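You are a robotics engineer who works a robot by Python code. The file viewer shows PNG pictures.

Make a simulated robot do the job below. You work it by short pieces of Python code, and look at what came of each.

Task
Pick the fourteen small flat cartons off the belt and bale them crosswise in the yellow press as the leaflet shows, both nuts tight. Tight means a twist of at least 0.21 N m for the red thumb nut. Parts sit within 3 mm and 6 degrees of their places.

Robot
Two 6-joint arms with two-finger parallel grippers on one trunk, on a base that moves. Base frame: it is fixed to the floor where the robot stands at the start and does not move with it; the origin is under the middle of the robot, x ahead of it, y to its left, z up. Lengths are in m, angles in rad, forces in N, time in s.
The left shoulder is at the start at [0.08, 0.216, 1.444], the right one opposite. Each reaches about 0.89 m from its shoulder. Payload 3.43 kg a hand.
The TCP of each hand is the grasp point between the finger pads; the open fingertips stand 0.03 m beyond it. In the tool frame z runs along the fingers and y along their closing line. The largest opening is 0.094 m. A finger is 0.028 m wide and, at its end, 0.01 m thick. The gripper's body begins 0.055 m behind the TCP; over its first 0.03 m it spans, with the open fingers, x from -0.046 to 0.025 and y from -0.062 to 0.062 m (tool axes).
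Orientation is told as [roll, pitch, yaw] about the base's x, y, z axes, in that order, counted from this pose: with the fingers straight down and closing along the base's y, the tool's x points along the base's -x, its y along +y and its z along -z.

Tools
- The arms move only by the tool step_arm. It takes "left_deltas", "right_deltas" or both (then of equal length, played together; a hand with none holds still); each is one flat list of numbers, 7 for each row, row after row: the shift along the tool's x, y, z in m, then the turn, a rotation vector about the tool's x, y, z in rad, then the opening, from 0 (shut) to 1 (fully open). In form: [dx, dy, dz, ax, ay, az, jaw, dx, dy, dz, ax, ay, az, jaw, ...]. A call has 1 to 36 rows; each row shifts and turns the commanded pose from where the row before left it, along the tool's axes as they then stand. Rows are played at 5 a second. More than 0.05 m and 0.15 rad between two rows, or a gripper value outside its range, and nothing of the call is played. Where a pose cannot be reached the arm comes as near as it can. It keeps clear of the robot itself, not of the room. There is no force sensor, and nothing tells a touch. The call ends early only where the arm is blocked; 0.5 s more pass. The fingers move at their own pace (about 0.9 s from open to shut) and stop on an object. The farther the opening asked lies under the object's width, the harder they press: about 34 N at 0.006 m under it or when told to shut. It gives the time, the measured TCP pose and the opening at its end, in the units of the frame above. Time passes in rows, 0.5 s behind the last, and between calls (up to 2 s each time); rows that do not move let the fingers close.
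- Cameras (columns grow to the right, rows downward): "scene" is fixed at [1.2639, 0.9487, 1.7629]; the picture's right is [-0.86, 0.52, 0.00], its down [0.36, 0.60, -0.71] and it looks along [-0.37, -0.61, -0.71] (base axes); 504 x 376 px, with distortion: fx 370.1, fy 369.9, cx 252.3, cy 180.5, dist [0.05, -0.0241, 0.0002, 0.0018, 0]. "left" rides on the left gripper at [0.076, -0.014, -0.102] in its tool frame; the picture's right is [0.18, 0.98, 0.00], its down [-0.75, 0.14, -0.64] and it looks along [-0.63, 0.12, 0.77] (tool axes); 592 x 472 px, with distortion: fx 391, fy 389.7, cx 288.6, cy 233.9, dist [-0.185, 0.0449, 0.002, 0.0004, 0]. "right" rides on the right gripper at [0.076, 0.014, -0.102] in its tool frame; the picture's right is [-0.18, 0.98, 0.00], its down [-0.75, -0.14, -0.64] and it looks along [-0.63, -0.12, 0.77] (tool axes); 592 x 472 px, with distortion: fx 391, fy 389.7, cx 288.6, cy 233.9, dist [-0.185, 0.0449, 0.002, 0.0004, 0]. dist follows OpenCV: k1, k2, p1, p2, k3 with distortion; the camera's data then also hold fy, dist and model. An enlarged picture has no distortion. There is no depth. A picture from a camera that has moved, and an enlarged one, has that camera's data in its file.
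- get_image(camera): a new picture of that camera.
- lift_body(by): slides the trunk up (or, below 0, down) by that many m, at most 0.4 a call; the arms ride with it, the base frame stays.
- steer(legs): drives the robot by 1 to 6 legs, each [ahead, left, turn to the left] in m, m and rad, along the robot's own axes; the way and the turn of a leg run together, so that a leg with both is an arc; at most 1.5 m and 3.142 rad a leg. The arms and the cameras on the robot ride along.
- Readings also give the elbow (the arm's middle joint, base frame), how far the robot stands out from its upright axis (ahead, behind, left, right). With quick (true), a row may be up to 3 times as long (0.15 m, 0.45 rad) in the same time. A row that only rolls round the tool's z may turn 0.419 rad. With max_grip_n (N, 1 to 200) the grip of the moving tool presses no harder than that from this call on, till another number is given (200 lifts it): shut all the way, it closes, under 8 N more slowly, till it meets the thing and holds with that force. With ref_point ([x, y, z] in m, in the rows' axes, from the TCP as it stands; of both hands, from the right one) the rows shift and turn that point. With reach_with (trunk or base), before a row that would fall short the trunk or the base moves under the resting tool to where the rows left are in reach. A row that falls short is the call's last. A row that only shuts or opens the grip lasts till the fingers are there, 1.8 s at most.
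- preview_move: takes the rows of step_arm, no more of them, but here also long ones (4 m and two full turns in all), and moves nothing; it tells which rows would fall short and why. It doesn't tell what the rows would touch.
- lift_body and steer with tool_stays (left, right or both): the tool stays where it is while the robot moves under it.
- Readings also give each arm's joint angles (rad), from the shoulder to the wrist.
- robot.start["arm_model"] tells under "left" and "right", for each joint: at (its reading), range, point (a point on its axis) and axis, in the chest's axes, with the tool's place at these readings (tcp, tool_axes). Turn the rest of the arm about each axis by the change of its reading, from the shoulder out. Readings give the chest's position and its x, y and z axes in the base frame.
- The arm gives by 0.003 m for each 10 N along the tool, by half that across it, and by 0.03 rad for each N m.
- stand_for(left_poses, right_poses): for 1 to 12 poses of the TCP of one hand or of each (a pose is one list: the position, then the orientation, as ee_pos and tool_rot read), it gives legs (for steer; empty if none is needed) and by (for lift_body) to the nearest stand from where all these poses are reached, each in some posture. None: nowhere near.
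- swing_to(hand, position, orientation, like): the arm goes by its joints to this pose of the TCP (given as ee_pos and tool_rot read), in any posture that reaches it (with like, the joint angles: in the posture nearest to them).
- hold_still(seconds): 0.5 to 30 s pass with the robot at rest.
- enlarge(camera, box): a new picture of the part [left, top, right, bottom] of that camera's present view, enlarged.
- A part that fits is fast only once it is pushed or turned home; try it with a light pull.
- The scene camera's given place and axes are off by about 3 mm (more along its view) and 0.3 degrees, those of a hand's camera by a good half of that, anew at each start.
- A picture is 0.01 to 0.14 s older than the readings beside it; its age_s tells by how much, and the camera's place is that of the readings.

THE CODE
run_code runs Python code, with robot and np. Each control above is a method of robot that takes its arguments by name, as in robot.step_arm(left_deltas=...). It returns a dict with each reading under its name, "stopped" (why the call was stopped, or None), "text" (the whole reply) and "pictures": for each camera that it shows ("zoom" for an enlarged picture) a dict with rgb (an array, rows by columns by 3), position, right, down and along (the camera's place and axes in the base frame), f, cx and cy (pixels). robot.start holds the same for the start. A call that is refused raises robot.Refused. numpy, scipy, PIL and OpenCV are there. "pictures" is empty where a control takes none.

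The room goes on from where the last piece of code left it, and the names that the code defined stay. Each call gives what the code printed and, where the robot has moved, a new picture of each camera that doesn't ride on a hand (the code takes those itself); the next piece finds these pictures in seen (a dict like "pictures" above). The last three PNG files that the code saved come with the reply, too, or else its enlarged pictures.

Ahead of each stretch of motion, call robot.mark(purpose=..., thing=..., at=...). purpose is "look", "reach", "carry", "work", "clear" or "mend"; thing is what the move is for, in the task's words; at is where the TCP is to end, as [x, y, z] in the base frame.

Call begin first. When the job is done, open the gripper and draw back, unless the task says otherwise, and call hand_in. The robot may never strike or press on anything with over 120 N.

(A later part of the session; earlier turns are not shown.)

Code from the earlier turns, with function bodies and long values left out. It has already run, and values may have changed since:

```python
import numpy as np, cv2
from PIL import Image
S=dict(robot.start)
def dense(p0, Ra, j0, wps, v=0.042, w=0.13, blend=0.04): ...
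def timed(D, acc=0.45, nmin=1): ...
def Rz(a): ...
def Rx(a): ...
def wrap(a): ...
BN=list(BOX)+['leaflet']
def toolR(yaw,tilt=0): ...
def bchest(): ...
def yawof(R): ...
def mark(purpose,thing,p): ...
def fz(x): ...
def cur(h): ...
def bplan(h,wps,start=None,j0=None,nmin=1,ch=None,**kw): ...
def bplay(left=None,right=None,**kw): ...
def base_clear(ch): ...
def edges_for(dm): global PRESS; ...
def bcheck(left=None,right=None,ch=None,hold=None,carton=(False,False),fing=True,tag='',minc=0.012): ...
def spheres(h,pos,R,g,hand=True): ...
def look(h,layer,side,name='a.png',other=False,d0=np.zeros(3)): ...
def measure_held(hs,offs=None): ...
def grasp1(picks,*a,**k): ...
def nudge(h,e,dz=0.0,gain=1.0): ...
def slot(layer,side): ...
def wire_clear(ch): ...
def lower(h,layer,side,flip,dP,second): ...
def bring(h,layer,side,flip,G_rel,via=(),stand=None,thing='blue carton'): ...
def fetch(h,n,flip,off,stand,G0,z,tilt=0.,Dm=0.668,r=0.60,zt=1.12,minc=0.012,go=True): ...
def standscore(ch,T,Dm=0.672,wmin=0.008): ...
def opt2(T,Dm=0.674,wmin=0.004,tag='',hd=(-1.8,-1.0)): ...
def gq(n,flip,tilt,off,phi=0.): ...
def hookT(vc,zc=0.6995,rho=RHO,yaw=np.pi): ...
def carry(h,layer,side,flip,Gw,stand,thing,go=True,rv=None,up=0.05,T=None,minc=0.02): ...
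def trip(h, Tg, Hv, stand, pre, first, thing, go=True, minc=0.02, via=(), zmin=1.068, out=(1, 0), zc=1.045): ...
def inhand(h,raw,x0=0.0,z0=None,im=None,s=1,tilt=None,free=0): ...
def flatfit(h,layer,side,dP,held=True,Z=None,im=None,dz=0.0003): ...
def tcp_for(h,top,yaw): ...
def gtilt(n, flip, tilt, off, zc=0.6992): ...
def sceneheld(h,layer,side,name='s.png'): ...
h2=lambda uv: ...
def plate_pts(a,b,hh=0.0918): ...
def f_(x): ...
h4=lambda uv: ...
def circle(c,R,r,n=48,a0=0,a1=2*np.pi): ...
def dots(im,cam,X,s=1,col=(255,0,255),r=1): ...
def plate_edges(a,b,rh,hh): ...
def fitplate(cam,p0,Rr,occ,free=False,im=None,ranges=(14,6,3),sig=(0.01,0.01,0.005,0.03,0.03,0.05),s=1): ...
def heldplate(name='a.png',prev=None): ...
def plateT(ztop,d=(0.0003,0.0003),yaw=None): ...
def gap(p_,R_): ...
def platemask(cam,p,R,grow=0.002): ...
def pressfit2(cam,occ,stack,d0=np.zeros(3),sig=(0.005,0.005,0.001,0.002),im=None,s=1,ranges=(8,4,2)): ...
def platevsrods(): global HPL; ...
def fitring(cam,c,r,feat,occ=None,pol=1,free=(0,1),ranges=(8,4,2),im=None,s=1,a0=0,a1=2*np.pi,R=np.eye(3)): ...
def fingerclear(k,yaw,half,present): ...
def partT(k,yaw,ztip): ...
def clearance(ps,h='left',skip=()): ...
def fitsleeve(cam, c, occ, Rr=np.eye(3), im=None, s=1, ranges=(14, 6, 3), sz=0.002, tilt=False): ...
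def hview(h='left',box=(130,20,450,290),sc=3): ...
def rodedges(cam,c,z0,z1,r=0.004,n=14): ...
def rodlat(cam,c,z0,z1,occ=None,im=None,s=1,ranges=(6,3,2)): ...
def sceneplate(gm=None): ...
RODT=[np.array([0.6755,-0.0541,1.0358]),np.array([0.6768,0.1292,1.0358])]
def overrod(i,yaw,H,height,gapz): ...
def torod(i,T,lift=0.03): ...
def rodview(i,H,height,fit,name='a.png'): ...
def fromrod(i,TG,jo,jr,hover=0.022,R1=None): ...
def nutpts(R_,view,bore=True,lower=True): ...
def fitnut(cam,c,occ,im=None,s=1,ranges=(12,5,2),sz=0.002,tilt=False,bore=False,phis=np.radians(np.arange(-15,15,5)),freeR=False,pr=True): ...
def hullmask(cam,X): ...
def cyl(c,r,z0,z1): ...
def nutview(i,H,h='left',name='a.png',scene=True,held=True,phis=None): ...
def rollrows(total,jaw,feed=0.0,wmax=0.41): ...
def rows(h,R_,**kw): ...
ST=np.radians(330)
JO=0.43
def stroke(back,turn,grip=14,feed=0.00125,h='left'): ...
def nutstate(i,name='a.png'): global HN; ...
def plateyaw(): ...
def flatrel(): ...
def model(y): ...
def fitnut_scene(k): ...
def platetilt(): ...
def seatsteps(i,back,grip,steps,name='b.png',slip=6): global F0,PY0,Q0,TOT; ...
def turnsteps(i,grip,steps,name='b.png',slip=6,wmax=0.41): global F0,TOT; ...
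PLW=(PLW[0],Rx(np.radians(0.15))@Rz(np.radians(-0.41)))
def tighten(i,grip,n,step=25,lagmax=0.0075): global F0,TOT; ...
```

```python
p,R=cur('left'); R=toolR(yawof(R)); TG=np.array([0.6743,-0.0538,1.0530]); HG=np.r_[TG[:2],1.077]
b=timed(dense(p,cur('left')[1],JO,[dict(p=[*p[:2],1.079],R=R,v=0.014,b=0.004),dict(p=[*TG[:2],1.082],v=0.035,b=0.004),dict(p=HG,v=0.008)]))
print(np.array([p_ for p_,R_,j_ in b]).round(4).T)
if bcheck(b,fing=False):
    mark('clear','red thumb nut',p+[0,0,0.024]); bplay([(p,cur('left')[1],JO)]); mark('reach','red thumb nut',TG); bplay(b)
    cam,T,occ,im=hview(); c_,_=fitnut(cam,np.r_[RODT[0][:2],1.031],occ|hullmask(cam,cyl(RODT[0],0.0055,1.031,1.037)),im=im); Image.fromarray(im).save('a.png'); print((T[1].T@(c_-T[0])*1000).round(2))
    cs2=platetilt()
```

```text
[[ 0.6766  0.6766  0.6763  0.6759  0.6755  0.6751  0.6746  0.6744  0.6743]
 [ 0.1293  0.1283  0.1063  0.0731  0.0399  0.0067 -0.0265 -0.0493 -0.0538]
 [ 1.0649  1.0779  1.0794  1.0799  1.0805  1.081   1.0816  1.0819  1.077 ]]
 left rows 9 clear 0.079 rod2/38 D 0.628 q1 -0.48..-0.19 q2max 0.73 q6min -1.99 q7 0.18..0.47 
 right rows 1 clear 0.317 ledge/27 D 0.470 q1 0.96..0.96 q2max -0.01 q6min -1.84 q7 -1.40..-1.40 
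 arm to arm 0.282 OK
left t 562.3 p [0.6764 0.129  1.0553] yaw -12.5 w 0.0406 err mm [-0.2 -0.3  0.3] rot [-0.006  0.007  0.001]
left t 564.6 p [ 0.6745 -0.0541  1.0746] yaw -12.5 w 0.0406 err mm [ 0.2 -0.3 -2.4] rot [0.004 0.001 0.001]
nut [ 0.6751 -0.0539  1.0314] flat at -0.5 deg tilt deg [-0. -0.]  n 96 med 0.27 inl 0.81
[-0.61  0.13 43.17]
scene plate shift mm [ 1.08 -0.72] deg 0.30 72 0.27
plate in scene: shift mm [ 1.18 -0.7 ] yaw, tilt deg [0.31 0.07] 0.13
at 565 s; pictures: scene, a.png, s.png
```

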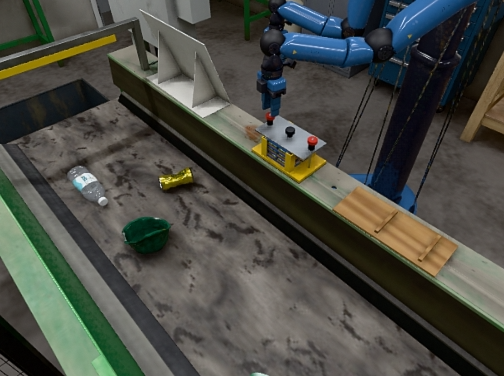

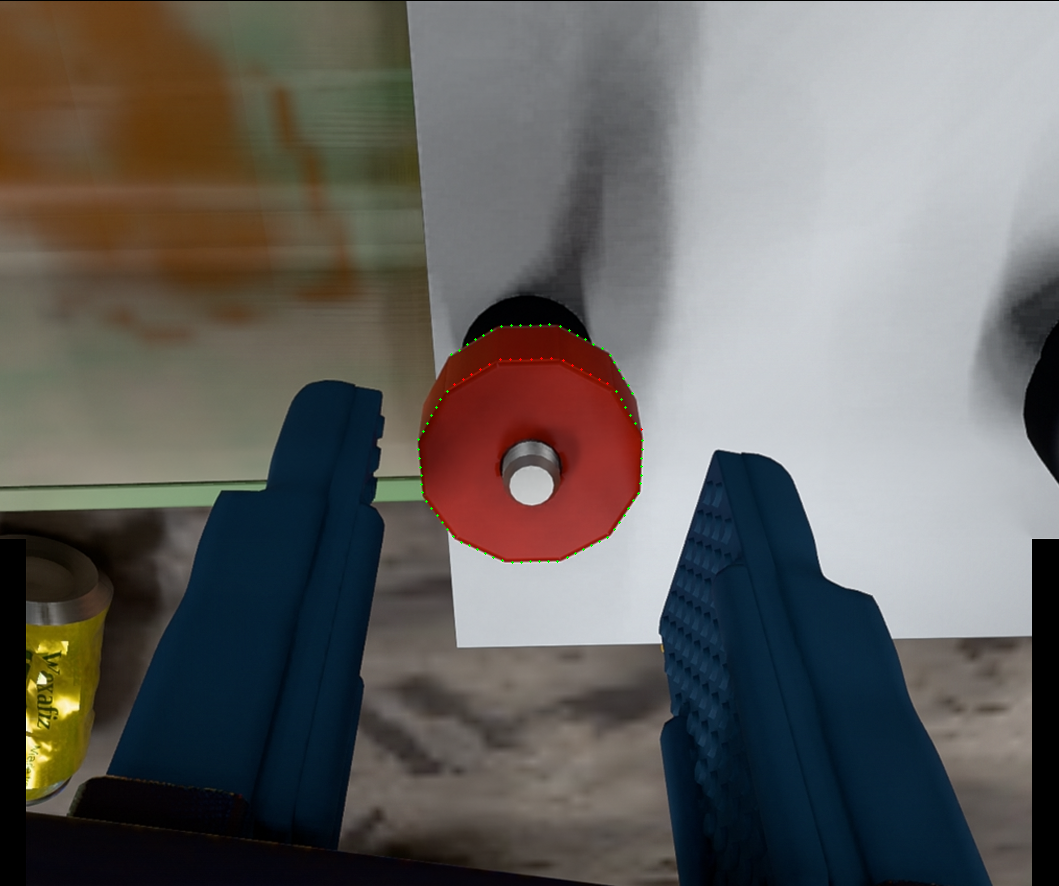

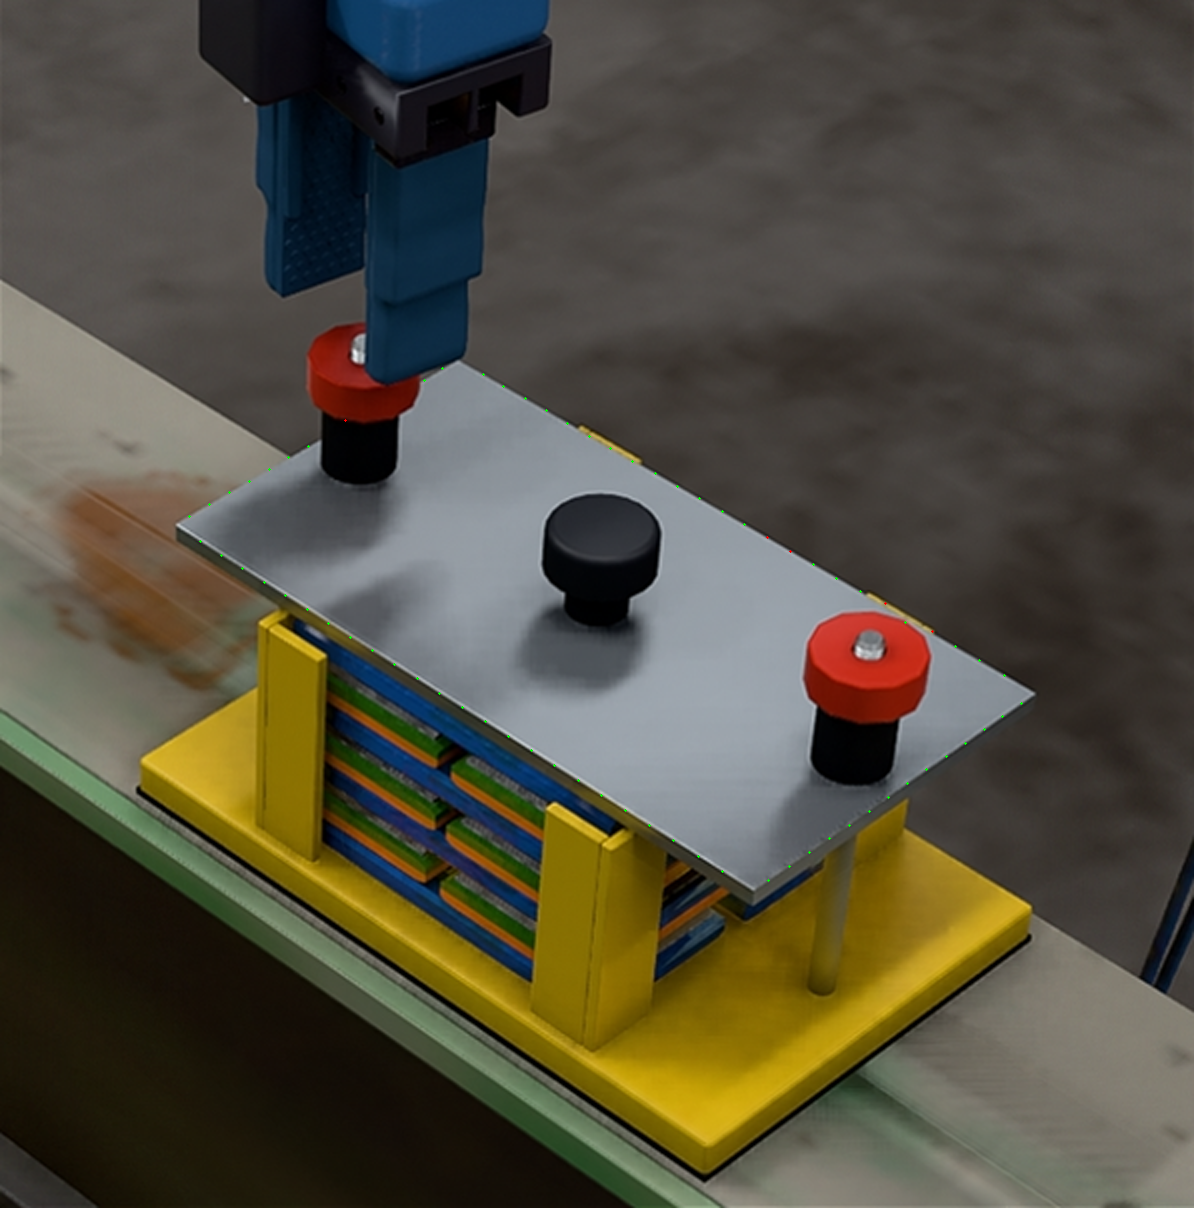

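```python
import inspect
print(cur('left'))
print(S['left_joint angles'])
```

```text
(array([ 0.6745, -0.0541,  1.0746]), array([[-0.9763,  0.2166, -0.0012],
       [ 0.2166,  0.9763,  0.0036],
       [ 0.002 ,  0.0033, -1.    ]]))
[-0.478, 0.738, 0.0, 1.021, -0.002, -1.761, 0.471]
at 565 s; pictures: none, as the robot has not moved
```

```python
mark('work','red thumb nut',[0.6740,-0.0540,1.053])
d=np.array([0.00069,-0.00012,0.0217])
R_=[[*(d*x),0,0,0,JO] for x in (0.25,0.4,0.25,0.1)]+[[0,0,0,0,0,0,0.0]]
rows('left',R_,max_grip_n=22)
HN=np.array([-0.0013,0.00025,0.0215]); nutstate(0,'a.png'); F0=flatrel(); PY0=plateyaw(); Q0=S['left_joint angles'][6]; TOT=0
print(F0,PY0,Q0)
```

```text
left t 567.3 p [ 0.6742 -0.0542  1.0539] yaw -12.4 q7 0.473 w 0.0297 stopped None
>> nut top z 1.0312  tip out 4.9 mm (142)  in hand [-1.37  0.24 22.73] flat vs hand 11.8 deg, in room -0.6
0.2060723214307134 -0.20968360502152228 0.473
at 567 s; pictures: scene, a.png
```

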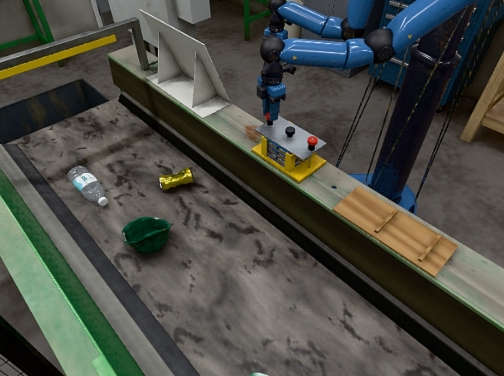

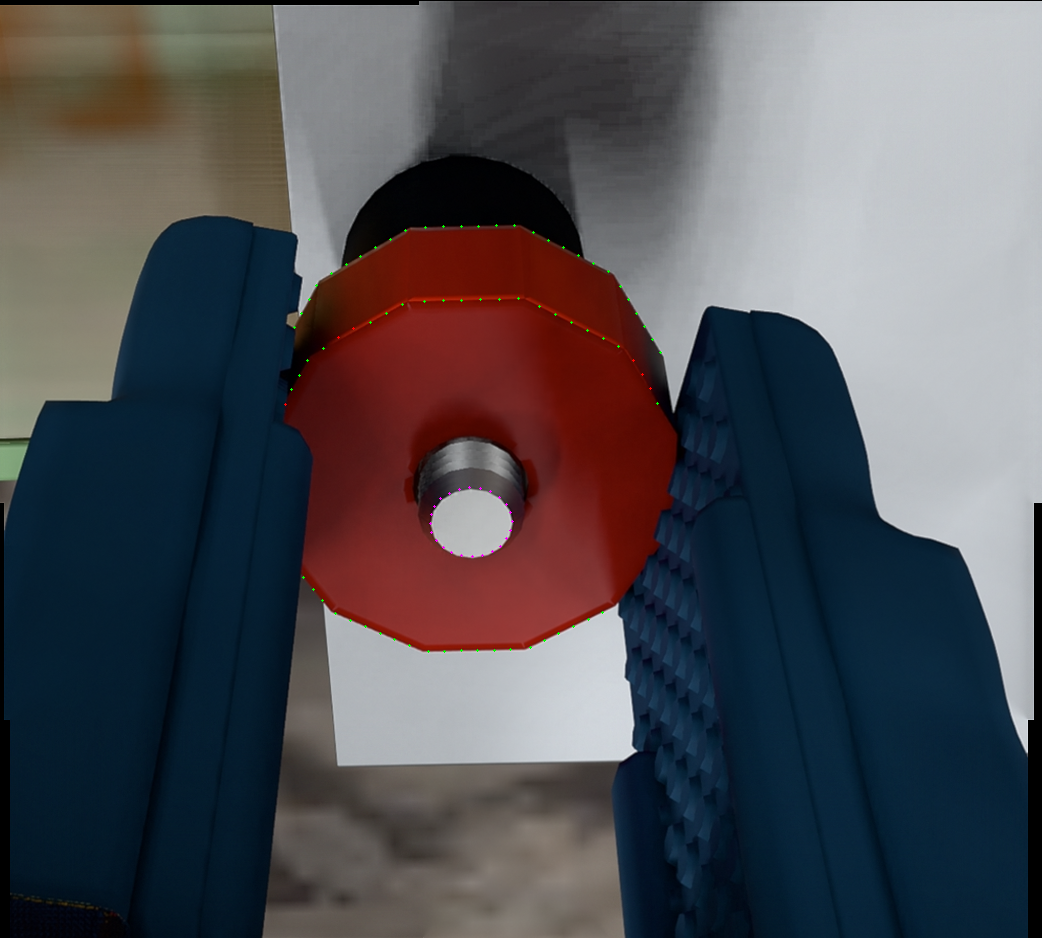

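```python
tighten(0,22,4)
```

```text
left t 568.6 p [ 0.6734 -0.0535  1.0531] yaw -37.2 q7 0.042 w 0.0309 stopped None
>> nut top z 1.0311  tip out 4.9 mm (133)  in hand [-1.83  0.25 22.03] flat vs hand 2.7 deg, in room -4.4
   lag by joint 0.0053  by plate 0.0059  slip 20.9 of 25 deg
at 569 s; pictures: scene, b.png
```

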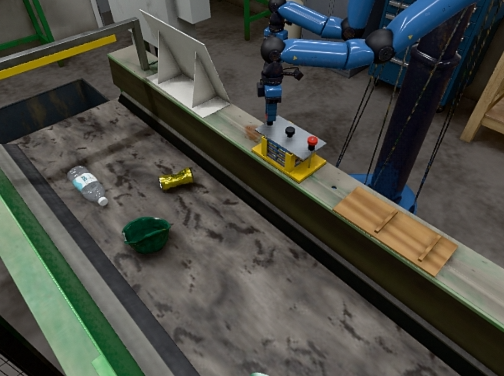

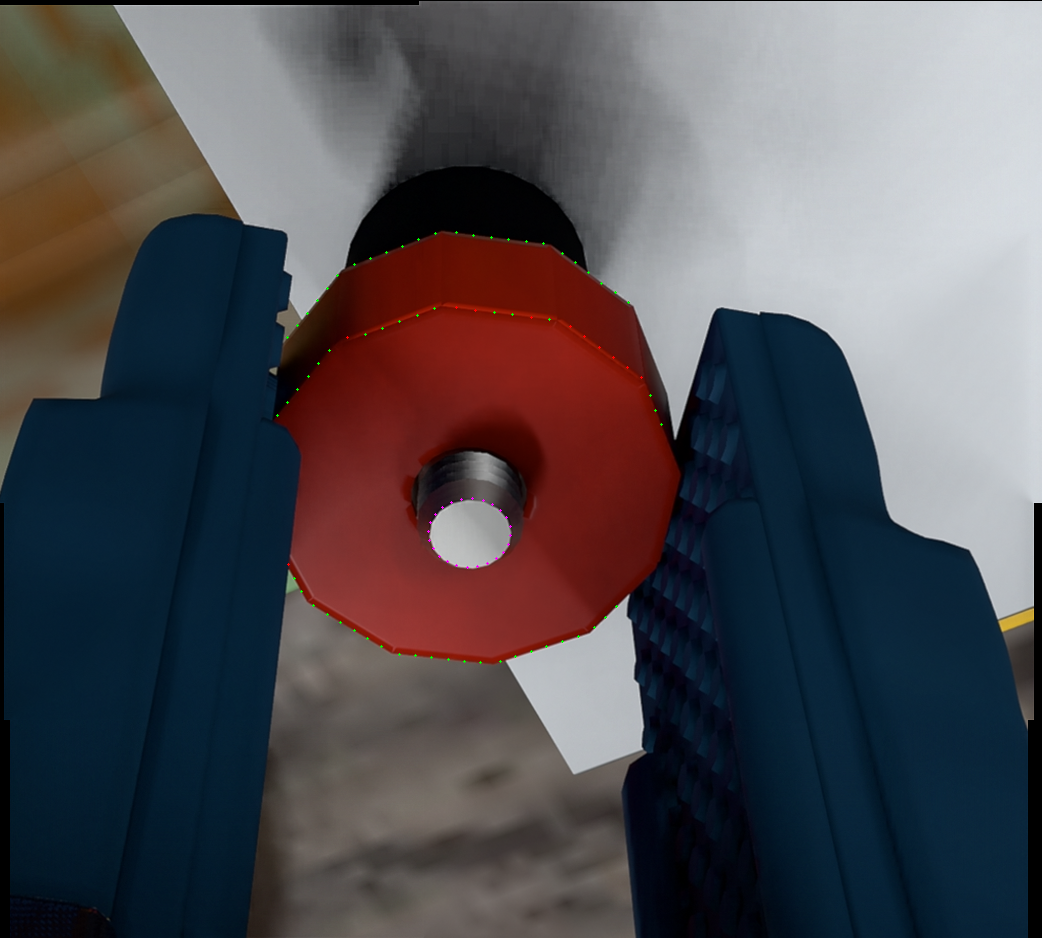

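```python
tighten(0,24,1,step=22)
```

```text
left t 569.9 p [ 0.6736 -0.0541  1.0531] yaw -59.0 q7 -0.34 w 0.0291 stopped None
>> nut top z 1.0314  tip out 4.9 mm (175)  in hand [-1.15  0.26 21.7 ] flat vs hand -5.8 deg, in room -4.8
   lag by joint 0.0073  by plate 0.0088  slip 21.5 of 22 deg
at 570 s; pictures: scene, b.png
```

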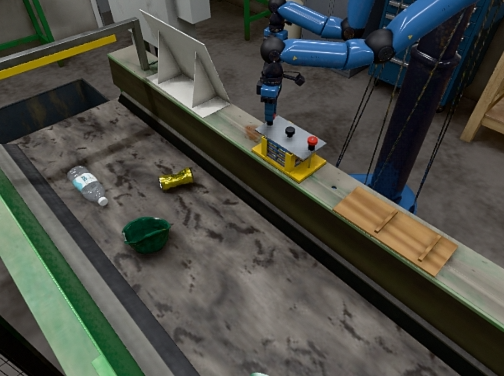

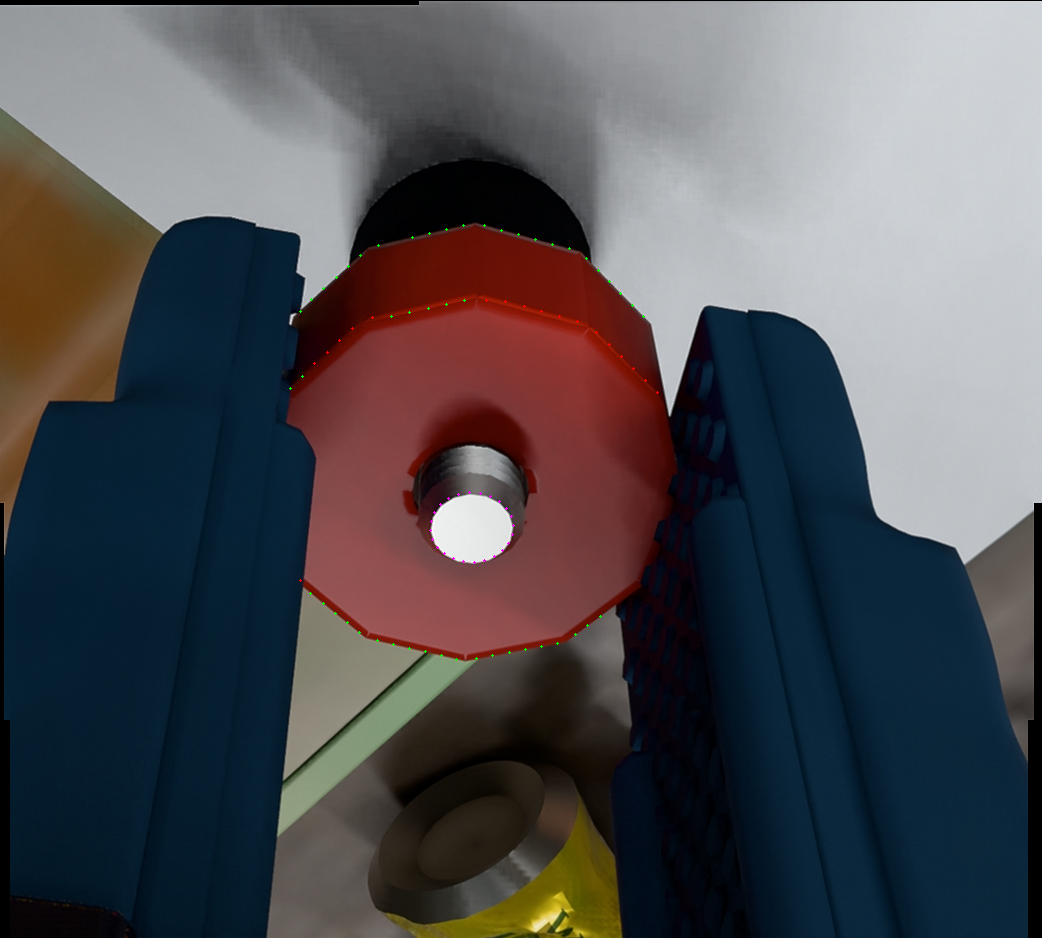

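```python
q_before=S['left_joint angles'][6]; py_before=plateyaw()
p,R=cur('left')
mark('clear','red thumb nut',[p[0],p[1],1.09])
rows('left',[[0,0,0,0,0,0,0.5]],max_grip_n=22)
nutstate(0,'b.png')
print('spring back by joint %.4f by plate %.4f'%(q_before-S['left_joint angles'][6], wrap(py_before-plateyaw())))
platetilt()
print(S['left_joint angles'], bchest())
```

```text
left t 570.7 p [ 0.6733 -0.0535  1.0527] yaw -59.5 q7 -0.349 w 0.047 stopped None
>> nut top z 1.0314  tip out 4.9 mm (172)  in hand [-2.24  0.51 21.3 ] flat vs hand -5.2 deg, in room -4.8
spring back by joint 0.0090 by plate 0.0090
scene plate shift mm [ 1.17 -0.7 ] deg 0.35 73 0.25
plate in scene: shift mm [ 1.27 -0.66] yaw, tilt deg [0.34 0.08] 0.13
[-0.478, 0.726, 0.0, 0.974, -0.002, -1.698, -0.349] [ 0.0956  0.1261 -0.2118  1.4997]
at 571 s; pictures: scene, b.png, s.png
```

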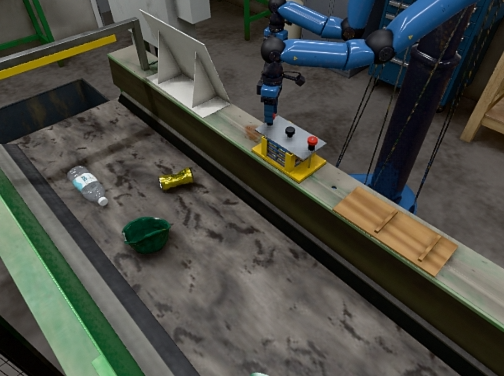

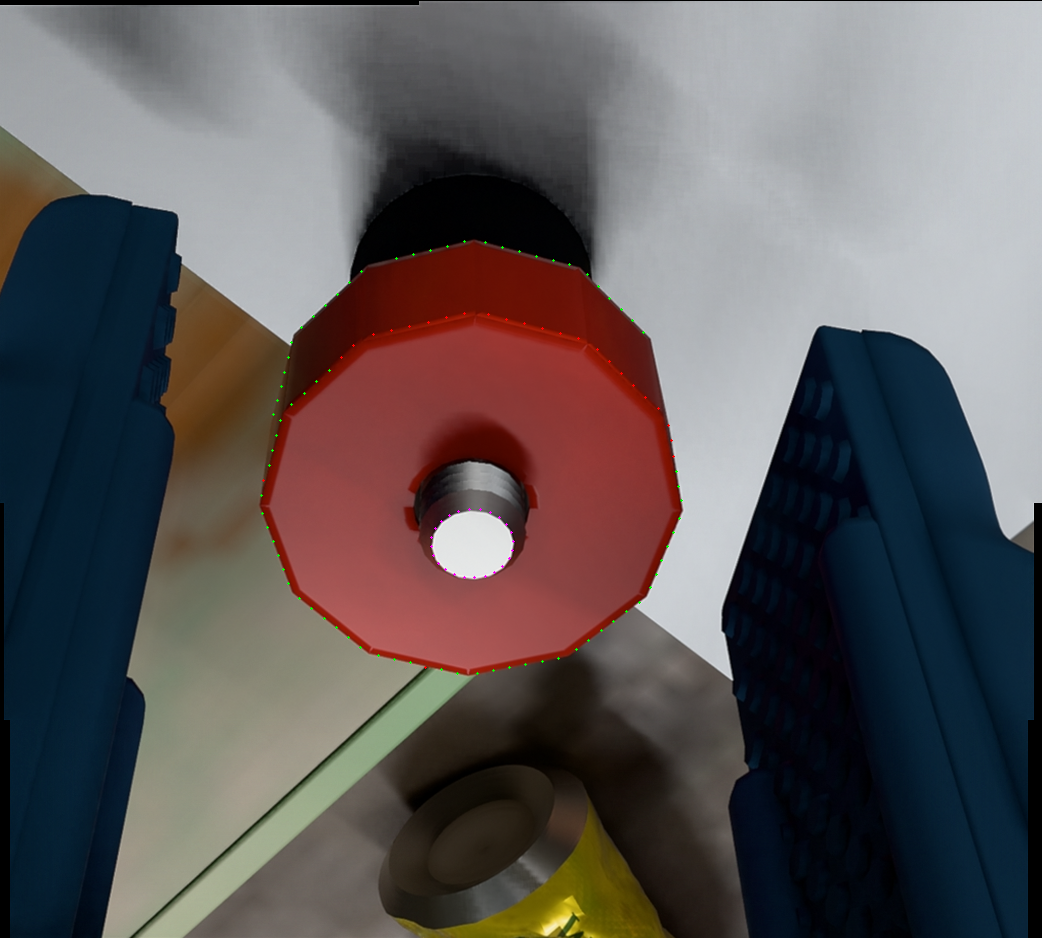

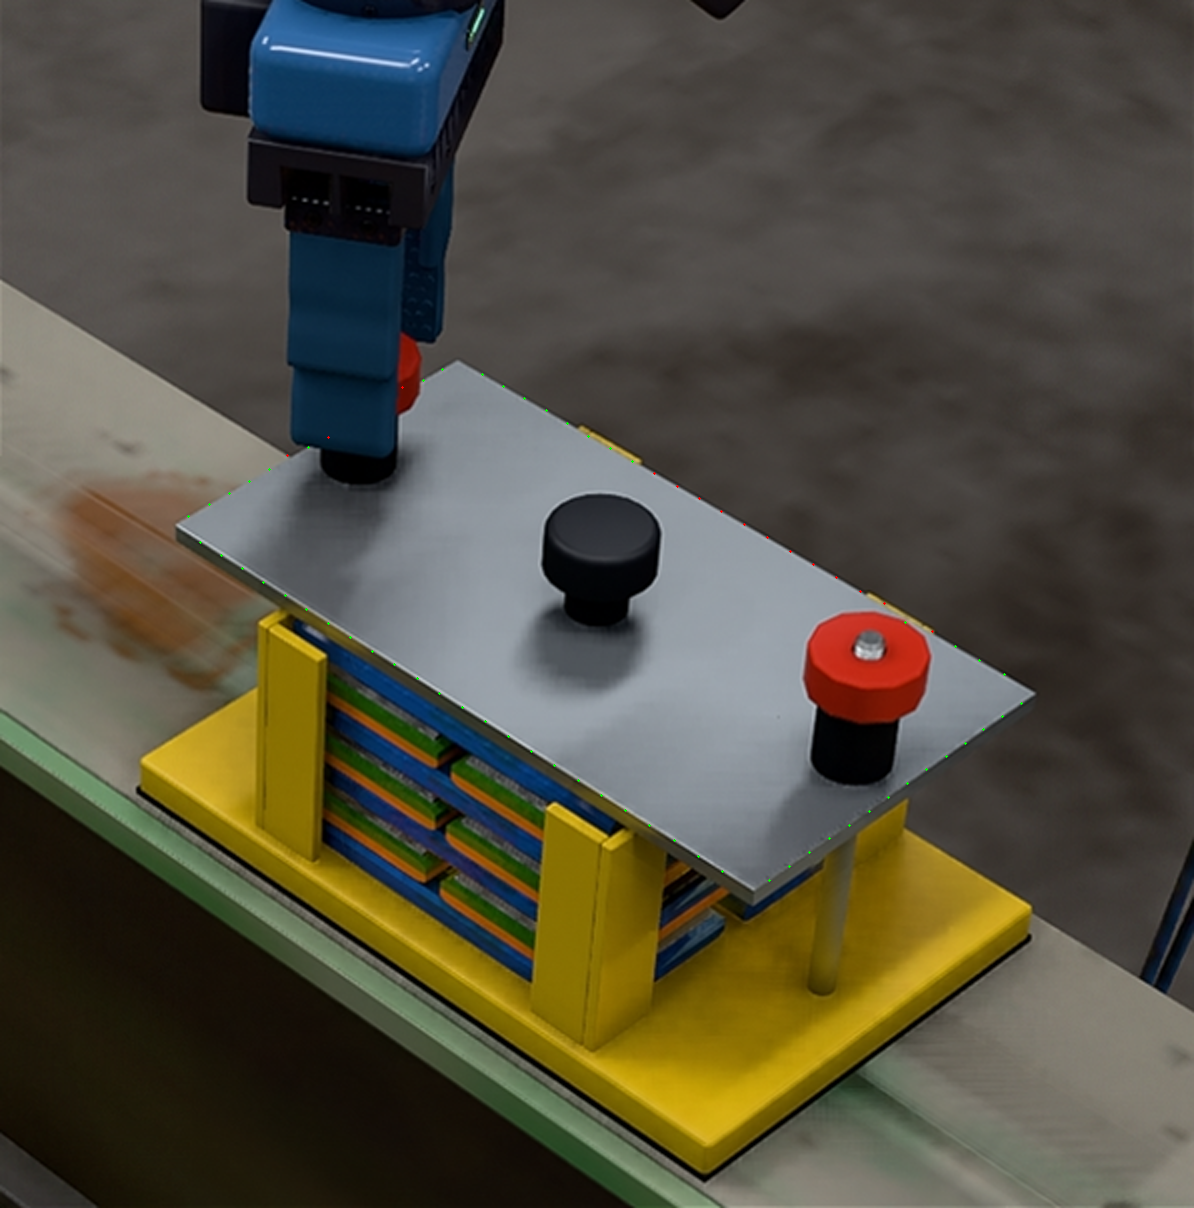

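```python
p,R=cur('left')
for tgt in ([0.50,0.02,1.065],[0.52,-0.02,1.07],[0.52,0.0,1.075]):
    wps=[dict(p=np.array([p[0],p[1],1.088]),R=R,j=0.6,b=0.012),dict(p=np.array(tgt),R=toolR(np.radians(-30)),j=1.0)]
    ps=bplan('left',wps)
    print(tgt,len(ps),clearance(ps)); bcheck(ps,fing=False)
    for x in ps: print('   ',x[0].round(3),round(x[2],2),round(np.degrees(yawof(x[1])),1))
```

```text
[0.5, 0.02, 1.065] 8 (np.float64(0.0175), 'rod1', 0)
 left rows 8 clear 0.078 rod1/32 D 0.632 q1 -0.61..-0.48 q2max 0.73 q6min -2.06 q7 -0.35..0.29 
 right rows 1 clear 0.317 ledge/27 D 0.470 q1 0.96..0.96 q2max -0.01 q6min -1.84 q7 -1.40..-1.40 
 arm to arm 0.260 NOT OK
    [ 0.673 -0.054  1.064] 0.53 -59.5
    [ 0.666 -0.05   1.087] 0.62 -58.3
    [ 0.63  -0.035  1.082] 0.7 -52.1
    [ 0.594 -0.02   1.077] 0.79 -45.8
    [ 0.563 -0.012  1.063] 0.88 -38.8
    [ 0.529 -0.003  1.051] 0.97 -31.9
    [0.508 0.013 1.061] 0.99 -30.5
    [0.5   0.02  1.065] 1.0 -30.0
[0.52, -0.02, 1.07] 7 (np.float64(0.0176), 'rod1', 0)
 left rows 7 clear 0.079 rod1/32 D 0.631 q1 -0.63..-0.48 q2max 0.73 q6min -2.02 q7 -0.35..0.32 
 right rows 1 clear 0.317 ledge/27 D 0.470 q1 0.96..0.96 q2max -0.01 q6min -1.84 q7 -1.40..-1.40 
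 arm to arm 0.258 NOT OK
    [ 0.673 -0.054  1.065] 0.53 -59.5
    [ 0.663 -0.051  1.087] 0.63 -57.6
    [ 0.625 -0.043  1.082] 0.73 -50.3
    [ 0.587 -0.035  1.078] 0.82 -42.9
    [ 0.555 -0.032  1.069] 0.92 -35.6
    [ 0.53  -0.026  1.067] 0.99 -31.0
    [ 0.52 -0.02  1.07] 1.0 -30.0
[0.52, 0.0, 1.075] 8 (np.float64(0.0174), 'rod1', 0)
 left rows 8 clear 0.077 rod1/32 D 0.632 q1 -0.60..-0.48 q2max 0.73 q6min -2.06 q7 -0.35..0.29 
 right rows 1 clear 0.317 ledge/27 D 0.470 q1 0.96..0.96 q2max -0.01 q6min -1.84 q7 -1.40..-1.40 
 arm to arm 0.267 NOT OK
    [ 0.673 -0.054  1.063] 0.53 -59.5
    [ 0.668 -0.052  1.086] 0.61 -58.8
    [ 0.635 -0.04   1.085] 0.7 -52.1
    [ 0.6   -0.028  1.082] 0.79 -45.4
    [ 0.574 -0.024  1.072] 0.88 -38.7
    [ 0.547 -0.021  1.062] 0.97 -32.1
    [ 0.528 -0.006  1.071] 0.99 -30.5
    [0.52  0.    1.075] 1.0 -30.0
at 571 s; pictures: none, as the robot has not moved
```

```python
for tgt in ([0.52,-0.07,1.06],[0.51,-0.09,1.06],[0.50,-0.06,1.045],[0.52,-0.05,1.06]):
    wps=[dict(p=np.array([p[0],p[1],1.09]),R=R,j=0.6,b=0.012),dict(p=np.array(tgt),R=toolR(np.radians(-35)),j=1.0)]
    ps=bplan('left',wps,v=0.035)
    print(tgt,len(ps),clearance(ps)); bcheck(ps,fing=False)
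    for x in ps: print('   ',x[0].round(3),round(x[2],2),round(np.degrees(yawof(x[1])),1))
print(BN)
```

```text
[0.52, -0.07, 1.06] 7 (np.float64(0.013), 'rod1', 2)
 left rows 7 clear 0.079 rod1/32 D 0.631 q1 -0.70..-0.48 q2max 0.73 q6min -1.94 q7 -0.35..0.30 
 right rows 1 clear 0.317 ledge/27 D 0.470 q1 0.96..0.96 q2max -0.01 q6min -1.84 q7 -1.40..-1.40 
 arm to arm 0.239 OK
    [ 0.673 -0.054  1.065] 0.53 -59.5
    [ 0.664 -0.055  1.088] 0.63 -58.0
    [ 0.63  -0.058  1.081] 0.71 -52.5
    [ 0.596 -0.062  1.075] 0.8 -47.1
    [ 0.562 -0.065  1.068] 0.89 -41.7
    [ 0.532 -0.069  1.062] 0.97 -36.9
    [ 0.52 -0.07  1.06] 1.0 -35.0
[0.51, -0.09, 1.06] 8 (np.float64(0.0129), 'rod1', 2)
 left rows 8 clear 0.077 rod1/32 D 0.632 q1 -0.74..-0.48 q2max 0.73 q6min -1.92 q7 -0.35..0.34 
 right rows 1 clear 0.317 ledge/27 D 0.470 q1 0.96..0.96 q2max -0.01 q6min -1.84 q7 -1.40..-1.40 
 arm to arm 0.227 OK
    [ 0.673 -0.054  1.063] 0.53 -59.5
    [ 0.668 -0.055  1.088] 0.61 -59.0
    [ 0.638 -0.061  1.084] 0.69 -54.2
    [ 0.607 -0.068  1.078] 0.76 -49.6
    [ 0.577 -0.075  1.072] 0.84 -45.0
    [ 0.546 -0.082  1.067] 0.91 -40.4
    [ 0.52  -0.088  1.062] 0.98 -36.5
    [ 0.51 -0.09  1.06] 1.0 -35.0
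[0.5, -0.06, 1.045] 8 (np.float64(0.0102), 'rod1', 2)
 left rows 8 clear 0.078 rod1/32 D 0.632 q1 -0.72..-0.48 q2max 0.73 q6min -1.93 q7 -0.35..0.32 
 right rows 1 clear 0.317 ledge/27 D 0.470 q1 0.96..0.96 q2max -0.01 q6min -1.84 q7 -1.40..-1.40 
 arm to arm 0.230 OK
    [ 0.673 -0.054  1.064] 0.53 -59.5
    [ 0.666 -0.054  1.088] 0.62 -58.6
    [ 0.634 -0.055  1.08 ] 0.69 -54.0
    [ 0.602 -0.056  1.072] 0.76 -49.5
    [ 0.57  -0.057  1.063] 0.84 -44.9
    [ 0.538 -0.059  1.055] 0.91 -40.4
    [ 0.511 -0.06   1.048] 0.98 -36.5
    [ 0.5   -0.06   1.045] 1.0 -35.0
[0.52, -0.05, 1.06] 7 (np.float64(0.0146), 'rod1', 2)
 left rows 7 clear 0.079 rod1/32 D 0.631 q1 -0.68..-0.48 q2max 0.73 q6min -1.96 q7 -0.35..0.28 
 right rows 1 clear 0.317 ledge/27 D 0.470 q1 0.96..0.96 q2max -0.01 q6min -1.84 q7 -1.40..-1.40 
 arm to arm 0.247 OK
    [ 0.673 -0.054  1.065] 0.53 -59.5
    [ 0.664 -0.053  1.088] 0.62 -58.0
    [ 0.63  -0.053  1.081] 0.71 -52.6
    [ 0.596 -0.052  1.075] 0.8 -47.1
    [ 0.562 -0.051  1.068] 0.89 -41.7
    [ 0.532 -0.05   1.062] 0.97 -36.9
    [ 0.52 -0.05  1.06] 1.0 -35.0
['ledge', 'press', 'rod1', 'rod2', 'tray', 'bar', 'barpost', 'ctrl', 'bottle', 'pot', 'can', 'far', 'pbase', 'plate', 'knob', 'leaflet']
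at 571 s; pictures: none, as the robot has not moved
```

```python
tgt=[0.52,-0.055,1.065]
wps=[dict(p=np.array([p[0],p[1],1.098]),R=R,j=0.6,b=0.010),dict(p=np.array(tgt),R=toolR(np.radians(-40)),j=1.0)]
ps=bplan('left',wps,v=0.032)
print(len(ps),clearance(ps)); ok=bcheck(ps,fing=False)
for x in ps: print('   ',x[0].round(3),round(x[2],2),round(np.degrees(yawof(x[1])),1))
if ok:
    mark('clear','red thumb nut',tgt)
    bplay(ps,max_grip_n=200)
    cs=platetilt()
    z=robot.enlarge(camera='scene',box=[240,105,340,190])['pictures']['zoom']; Image.fromarray(z['rgb']).save('a.png')
    z=robot.enlarge(camera='scene',box=[0,0,504,376])['pictures']['zoom']; Image.fromarray(z['rgb']).save('b.png')
```

```text
8 (np.float64(0.0172), 'rod1', 0)
 left rows 8 clear 0.078 rod1/32 D 0.632 q1 -0.68..-0.48 q2max 0.74 q6min -1.97 q7 -0.35..0.20 
 right rows 1 clear 0.317 ledge/27 D 0.470 q1 0.96..0.96 q2max -0.01 q6min -1.84 q7 -1.40..-1.40 
 arm to arm 0.245 OK
    [ 0.673 -0.054  1.064] 0.52 -59.5
    [ 0.673 -0.054  1.091] 0.59 -59.5
    [ 0.646 -0.054  1.092] 0.67 -56.1
    [ 0.617 -0.054  1.086] 0.75 -52.3
    [ 0.587 -0.054  1.079] 0.82 -48.5
    [ 0.558 -0.055  1.073] 0.9 -44.8
    [ 0.531 -0.055  1.067] 0.97 -41.4
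    [ 0.52  -0.055  1.065] 1.0 -40.0
left t 572.9 p [ 0.5193 -0.0551  1.0652] yaw -40.2 w 0.0915 err mm [-0.7 -0.1  0.2] rot [ 0.001 -0.004 -0.003]
scene plate shift mm [ 1.1  -0.69] deg 0.31 72 0.36
plate in scene: shift mm [ 1.22 -0.65] yaw, tilt deg [0.27 0.11] 0.19
at 573 s; pictures: scene, s.png, a.png, b.png
```

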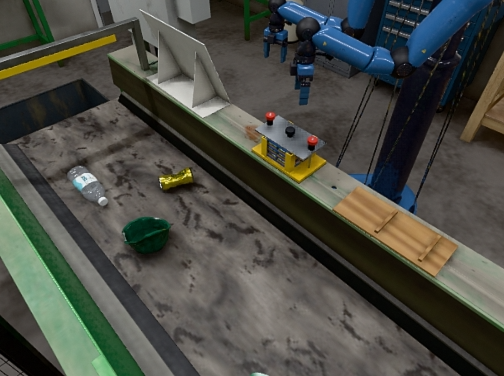

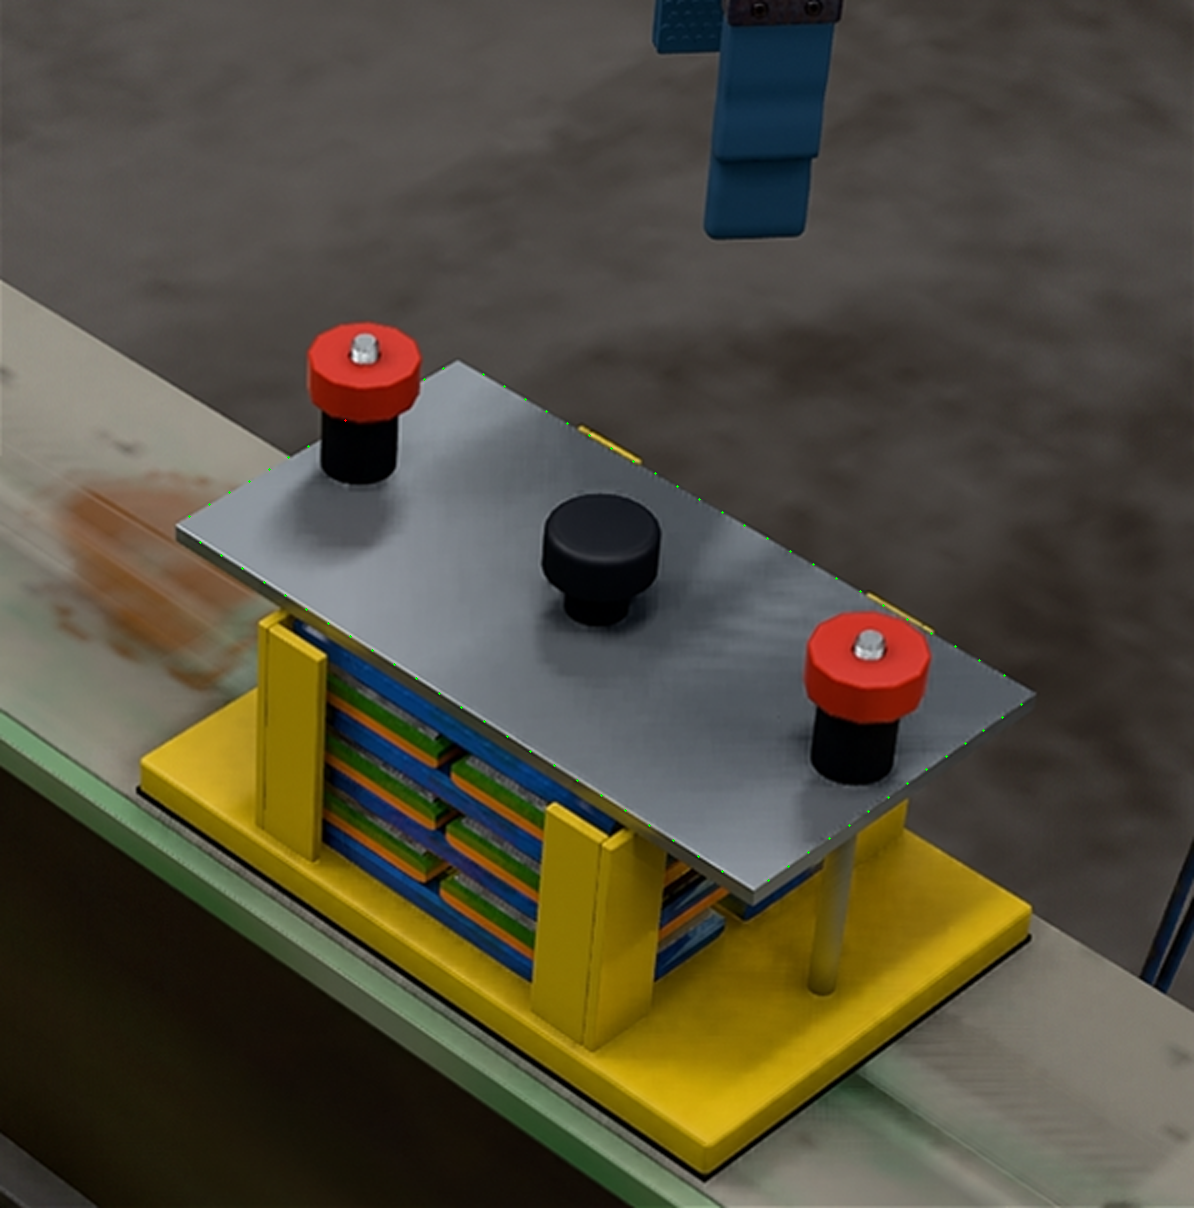

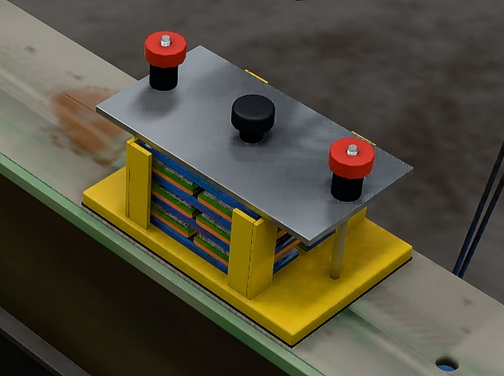

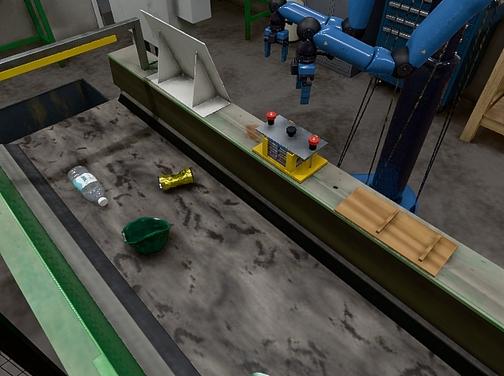

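```python
a=robot.start['pictures']['scene']['rgb']; b=robot.get_image(camera='scene')['pictures']['scene']['rgb']
im=np.vstack([a,b]); Image.fromarray(im).resize((1008,1504),Image.LANCZOS).save('a.png')
print(S['left_gripper_width'],S['right_gripper_width'])
```

```text
0.0915 0.0753
at 573 s; pictures: a.png
```

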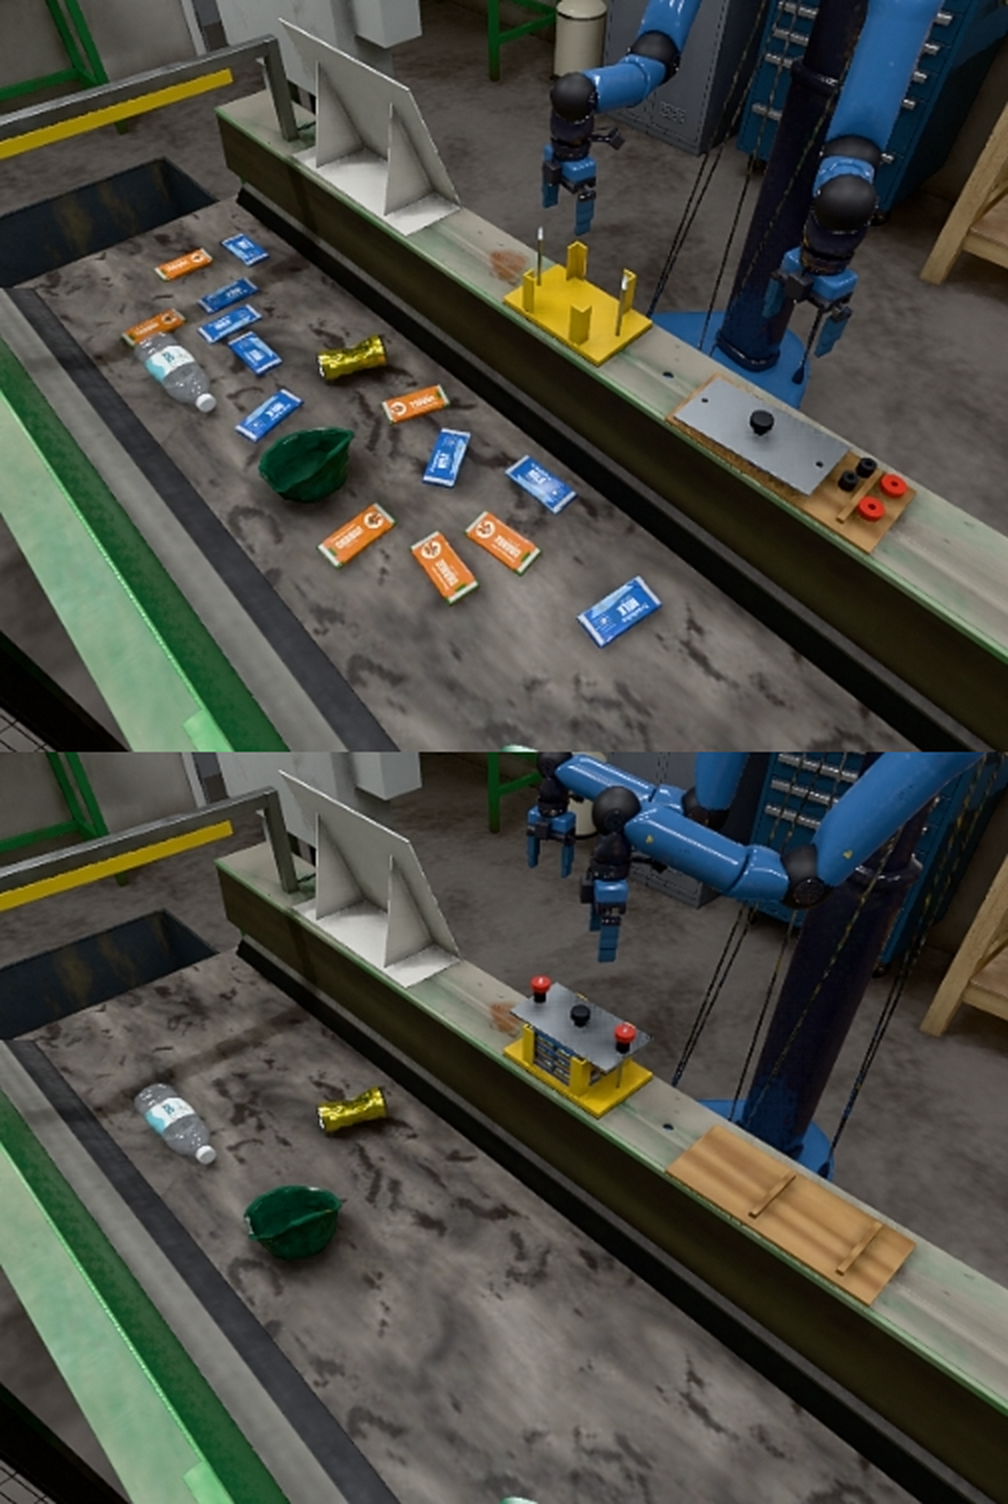

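```python
box=(105,195,195,265)
A=Image.fromarray(a).crop(box).resize((900,700),Image.BICUBIC); B=Image.fromarray(b).crop(box).resize((900,700),Image.BICUBIC)
g=lambda x:(255*(np.asarray(x)/255.)**0.6).astype(np.uint8)
Image.fromarray(np.vstack([g(A),g(B)])).save('a.png')
z=robot.enlarge(camera='scene',box=list(box))['pictures']['zoom']; Image.fromarray(g(z['rgb'])).save('b.png'); ZP=z
# any stored pictures from earlier on
import os,glob
def ispic(v): return isinstance(v,dict) and 'rgb' in v
for k,v in list(globals().items()):
    if ispic(v): print(k,v['rgb'].shape,np.round(v['position'],2),round(v['f']),round(v['cx']),round(v['cy']))
    elif isinstance(v,dict) and any(ispic(x) for x in v.values()): print(k,'dict',[(kk) for kk,x in v.items() if ispic(x)][:12])
    elif isinstance(v,(list,tuple)) and any(ispic(x) for x in v): print(k,'list',len(v))
print(sorted((os.path.getmtime(f),f) for f in glob.glob('*.png')))
```

```text
seen dict ['scene']
P dict ['left', 'right', 'scene']
Z0 (376, 504, 3) [1.26 0.95 1.76] 1395 111 340
Z1 (376, 504, 3) [1.26 0.95 1.76] 1334 -255 2
Z2 (775, 709, 3) [1.44 0.66 1.76] 2221 1260 719
C (476, 592, 3) [0.48 0.03 1.1 ] 908 857 -87
z (376, 504, 3) [1.26 0.95 1.76] 1994 801 -78
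Zc (590, 1010, 3) [1.44 0.66 1.76] 1110 572 533
PL (472, 592, 3) [ 0.32 -0.06  1.17] 391 289 234
tiles list 20
stiles list 25
Cz (376, 504, 3) [1.26 0.95 1.76] 1270 -148 275
Bz (476, 592, 3) [ 0.32 -0.06  1.17] 831 489 570
H (376, 504, 3) [1.26 0.95 1.76] 2505 -803 460
c2 (333, 361, 3) [1.44 0.66 1.76] 2221 -876 -186
c0_ (376, 504, 3) [1.26 0.95 1.76] 370 252 180
PR1 (472, 592, 3) [ 0.55 -0.08  1.22] 391 289 234
PL1 (472, 592, 3) [0.65 0.33 1.22] 391 289 234
ZR1 (1195, 1538, 3) [ 0.55 -0.08  1.22] 1564 144 1081
ZS1 (497, 538, 3) [1.44 0.66 1.76] 2221 44 452
ZL1 (1005, 1409, 3) [0.65 0.33 1.22] 1173 1043 851
ZS2 (682, 1136, 3) [1.44 0.66 1.76] 2221 612 -206
camL (1005, 1409, 3) [0.65 0.33 1.23] 1173 1043 851
camS (682, 1136, 3) [1.44 0.66 1.76] 2221 612 -206
cs (604, 597, 3) [1.44 0.66 1.76] 2221 74 572
ZS3 (1115, 1436, 3) [1.44 0.66 1.76] 1850 1001 376
ZW (1039, 715, 3) [1.44 0.66 1.76] 2221 -74 1073
w1 (1039, 715, 3) [1.05 0.69 1.76] 2221 -74 1073
PL2 (472, 592, 3) [0.86 0.4  0.89] 391 289 234
PR2 (472, 592, 3) [ 0.87 -0.05  0.89] 391 289 234
ZR2 (943, 1597, 3) [ 0.87 -0.05  0.89] 1173 496 856
ZL2 (1228, 1584, 3) [0.86 0.4  0.89] 1173 1043 851
Z (720, 1429, 3) [0.6  0.03 1.14] 782 695 571
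cam (886, 1059, 3) [ 0.6  -0.05  1.18] 1173 525 712
tr_ (943, 1597, 3) [ 0.08  0.01 -0.1 ] 1173 496 856
cL2 (1228, 1584, 3) [0.86 0.4  0.89] 1173 1043 851
cR2 (943, 1597, 3) [ 0.87 -0.04  0.89] 1173 496 856
cL1 (1005, 1409, 3) [0.65 0.33 1.23] 1173 1043 851
PL3 (472, 592, 3) [0.88 0.39 0.83] 391 289 234
PR3 (472, 592, 3) [ 0.88 -0.03  0.83] 391 289 234
PL4 (472, 592, 3) [0.99 0.34 1.21] 391 289 234
PR4 (472, 592, 3) [ 0.94 -0.1   1.2 ] 391 289 234
raw (472, 592, 3) [ 0.94 -0.1   1.2 ] 391 289 234
PR5 (472, 592, 3) [ 0.64 -0.04  1.13] 391 289 234
ZB (626, 1027, 3) [ 0.64 -0.04  1.13] 1564 -441 1142
ZS (479, 502, 3) [1.44 0.66 1.76] 2221 14 482
w_ (1039, 715, 3) [1.05 0.69 1.76] 2221 -74 1073
cPL (472, 592, 3) [ 0.31 -0.12  1.17] 391 289 234
cZ2 (376, 504, 3) [1.44 0.66 1.76] 1175 449 568
Zl (720, 1429, 3) [0.7  0.29 1.2 ] 782 695 571
cl (720, 1429, 3) [0.6  0.02 1.14] 782 695 571
cR1 (1195, 1538, 3) [ 0.55 -0.08  1.22] 1564 144 1081
cS1 (497, 538, 3) [1.44 0.66 1.76] 2221 44 452
c5 (472, 592, 3) [ 0.64 -0.04  1.13] 391 289 234
cm (673, 889, 3) [1.44 0.66 1.76] 1480 149 715
ZC (515, 811, 3) [1.44 0.66 1.76] 1480 149 715
ZC2 (673, 889, 3) [1.44 0.66 1.76] 1480 149 715
cm2 (673, 889, 3) [1.44 0.66 1.76] 2369 239 1145
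Zs (377, 502, 3) [1.44 0.66 1.76] 2221 14 572
Zt (841, 881, 3) [ 0.72 -0.1   1.06] 1564 -537 726
camt (841, 881, 3) [ 0.72 -0.1   1.06] 1564 -537 726
ZT1 (656, 805, 3) [1.44 0.66 1.76] 2221 -433 33
cT (656, 805, 3) [1.44 0.66 1.76] 2221 -433 33
ZP (376, 504, 3) [1.26 0.95 1.76] 1994 801 -78
cP (720, 1429, 3) [0.61 0.38 1.11] 782 695 571
ZPL (720, 1429, 3) [0.6  0.03 1.14] 782 695 571
ZT2 (333, 361, 3) [1.44 0.66 1.76] 2221 -876 -186
ZG (886, 1059, 3) [0.61 0.57 1.07] 1173 525 712
ZT3 (506, 568, 3) [1.44 0.66 1.76] 2221 -670 -56
c3 (506, 568, 3) [1.44 0.66 1.76] 2221 -670 -56
cs_old (604, 597, 3) [1.44 0.66 1.76] 2221 74 572
cs1 (604, 597, 3) [1.44 0.66 1.76] 2221 74 572
cs2 (604, 597, 3) [1.44 0.66 1.76] 2221 74 572
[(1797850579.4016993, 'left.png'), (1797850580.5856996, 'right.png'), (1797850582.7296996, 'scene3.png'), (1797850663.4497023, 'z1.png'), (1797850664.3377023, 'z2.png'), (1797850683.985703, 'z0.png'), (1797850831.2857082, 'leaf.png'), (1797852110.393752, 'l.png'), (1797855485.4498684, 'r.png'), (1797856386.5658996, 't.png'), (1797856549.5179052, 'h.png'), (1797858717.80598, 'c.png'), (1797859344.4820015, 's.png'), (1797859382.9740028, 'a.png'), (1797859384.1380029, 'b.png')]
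at 573 s; pictures: a.png, b.png
```

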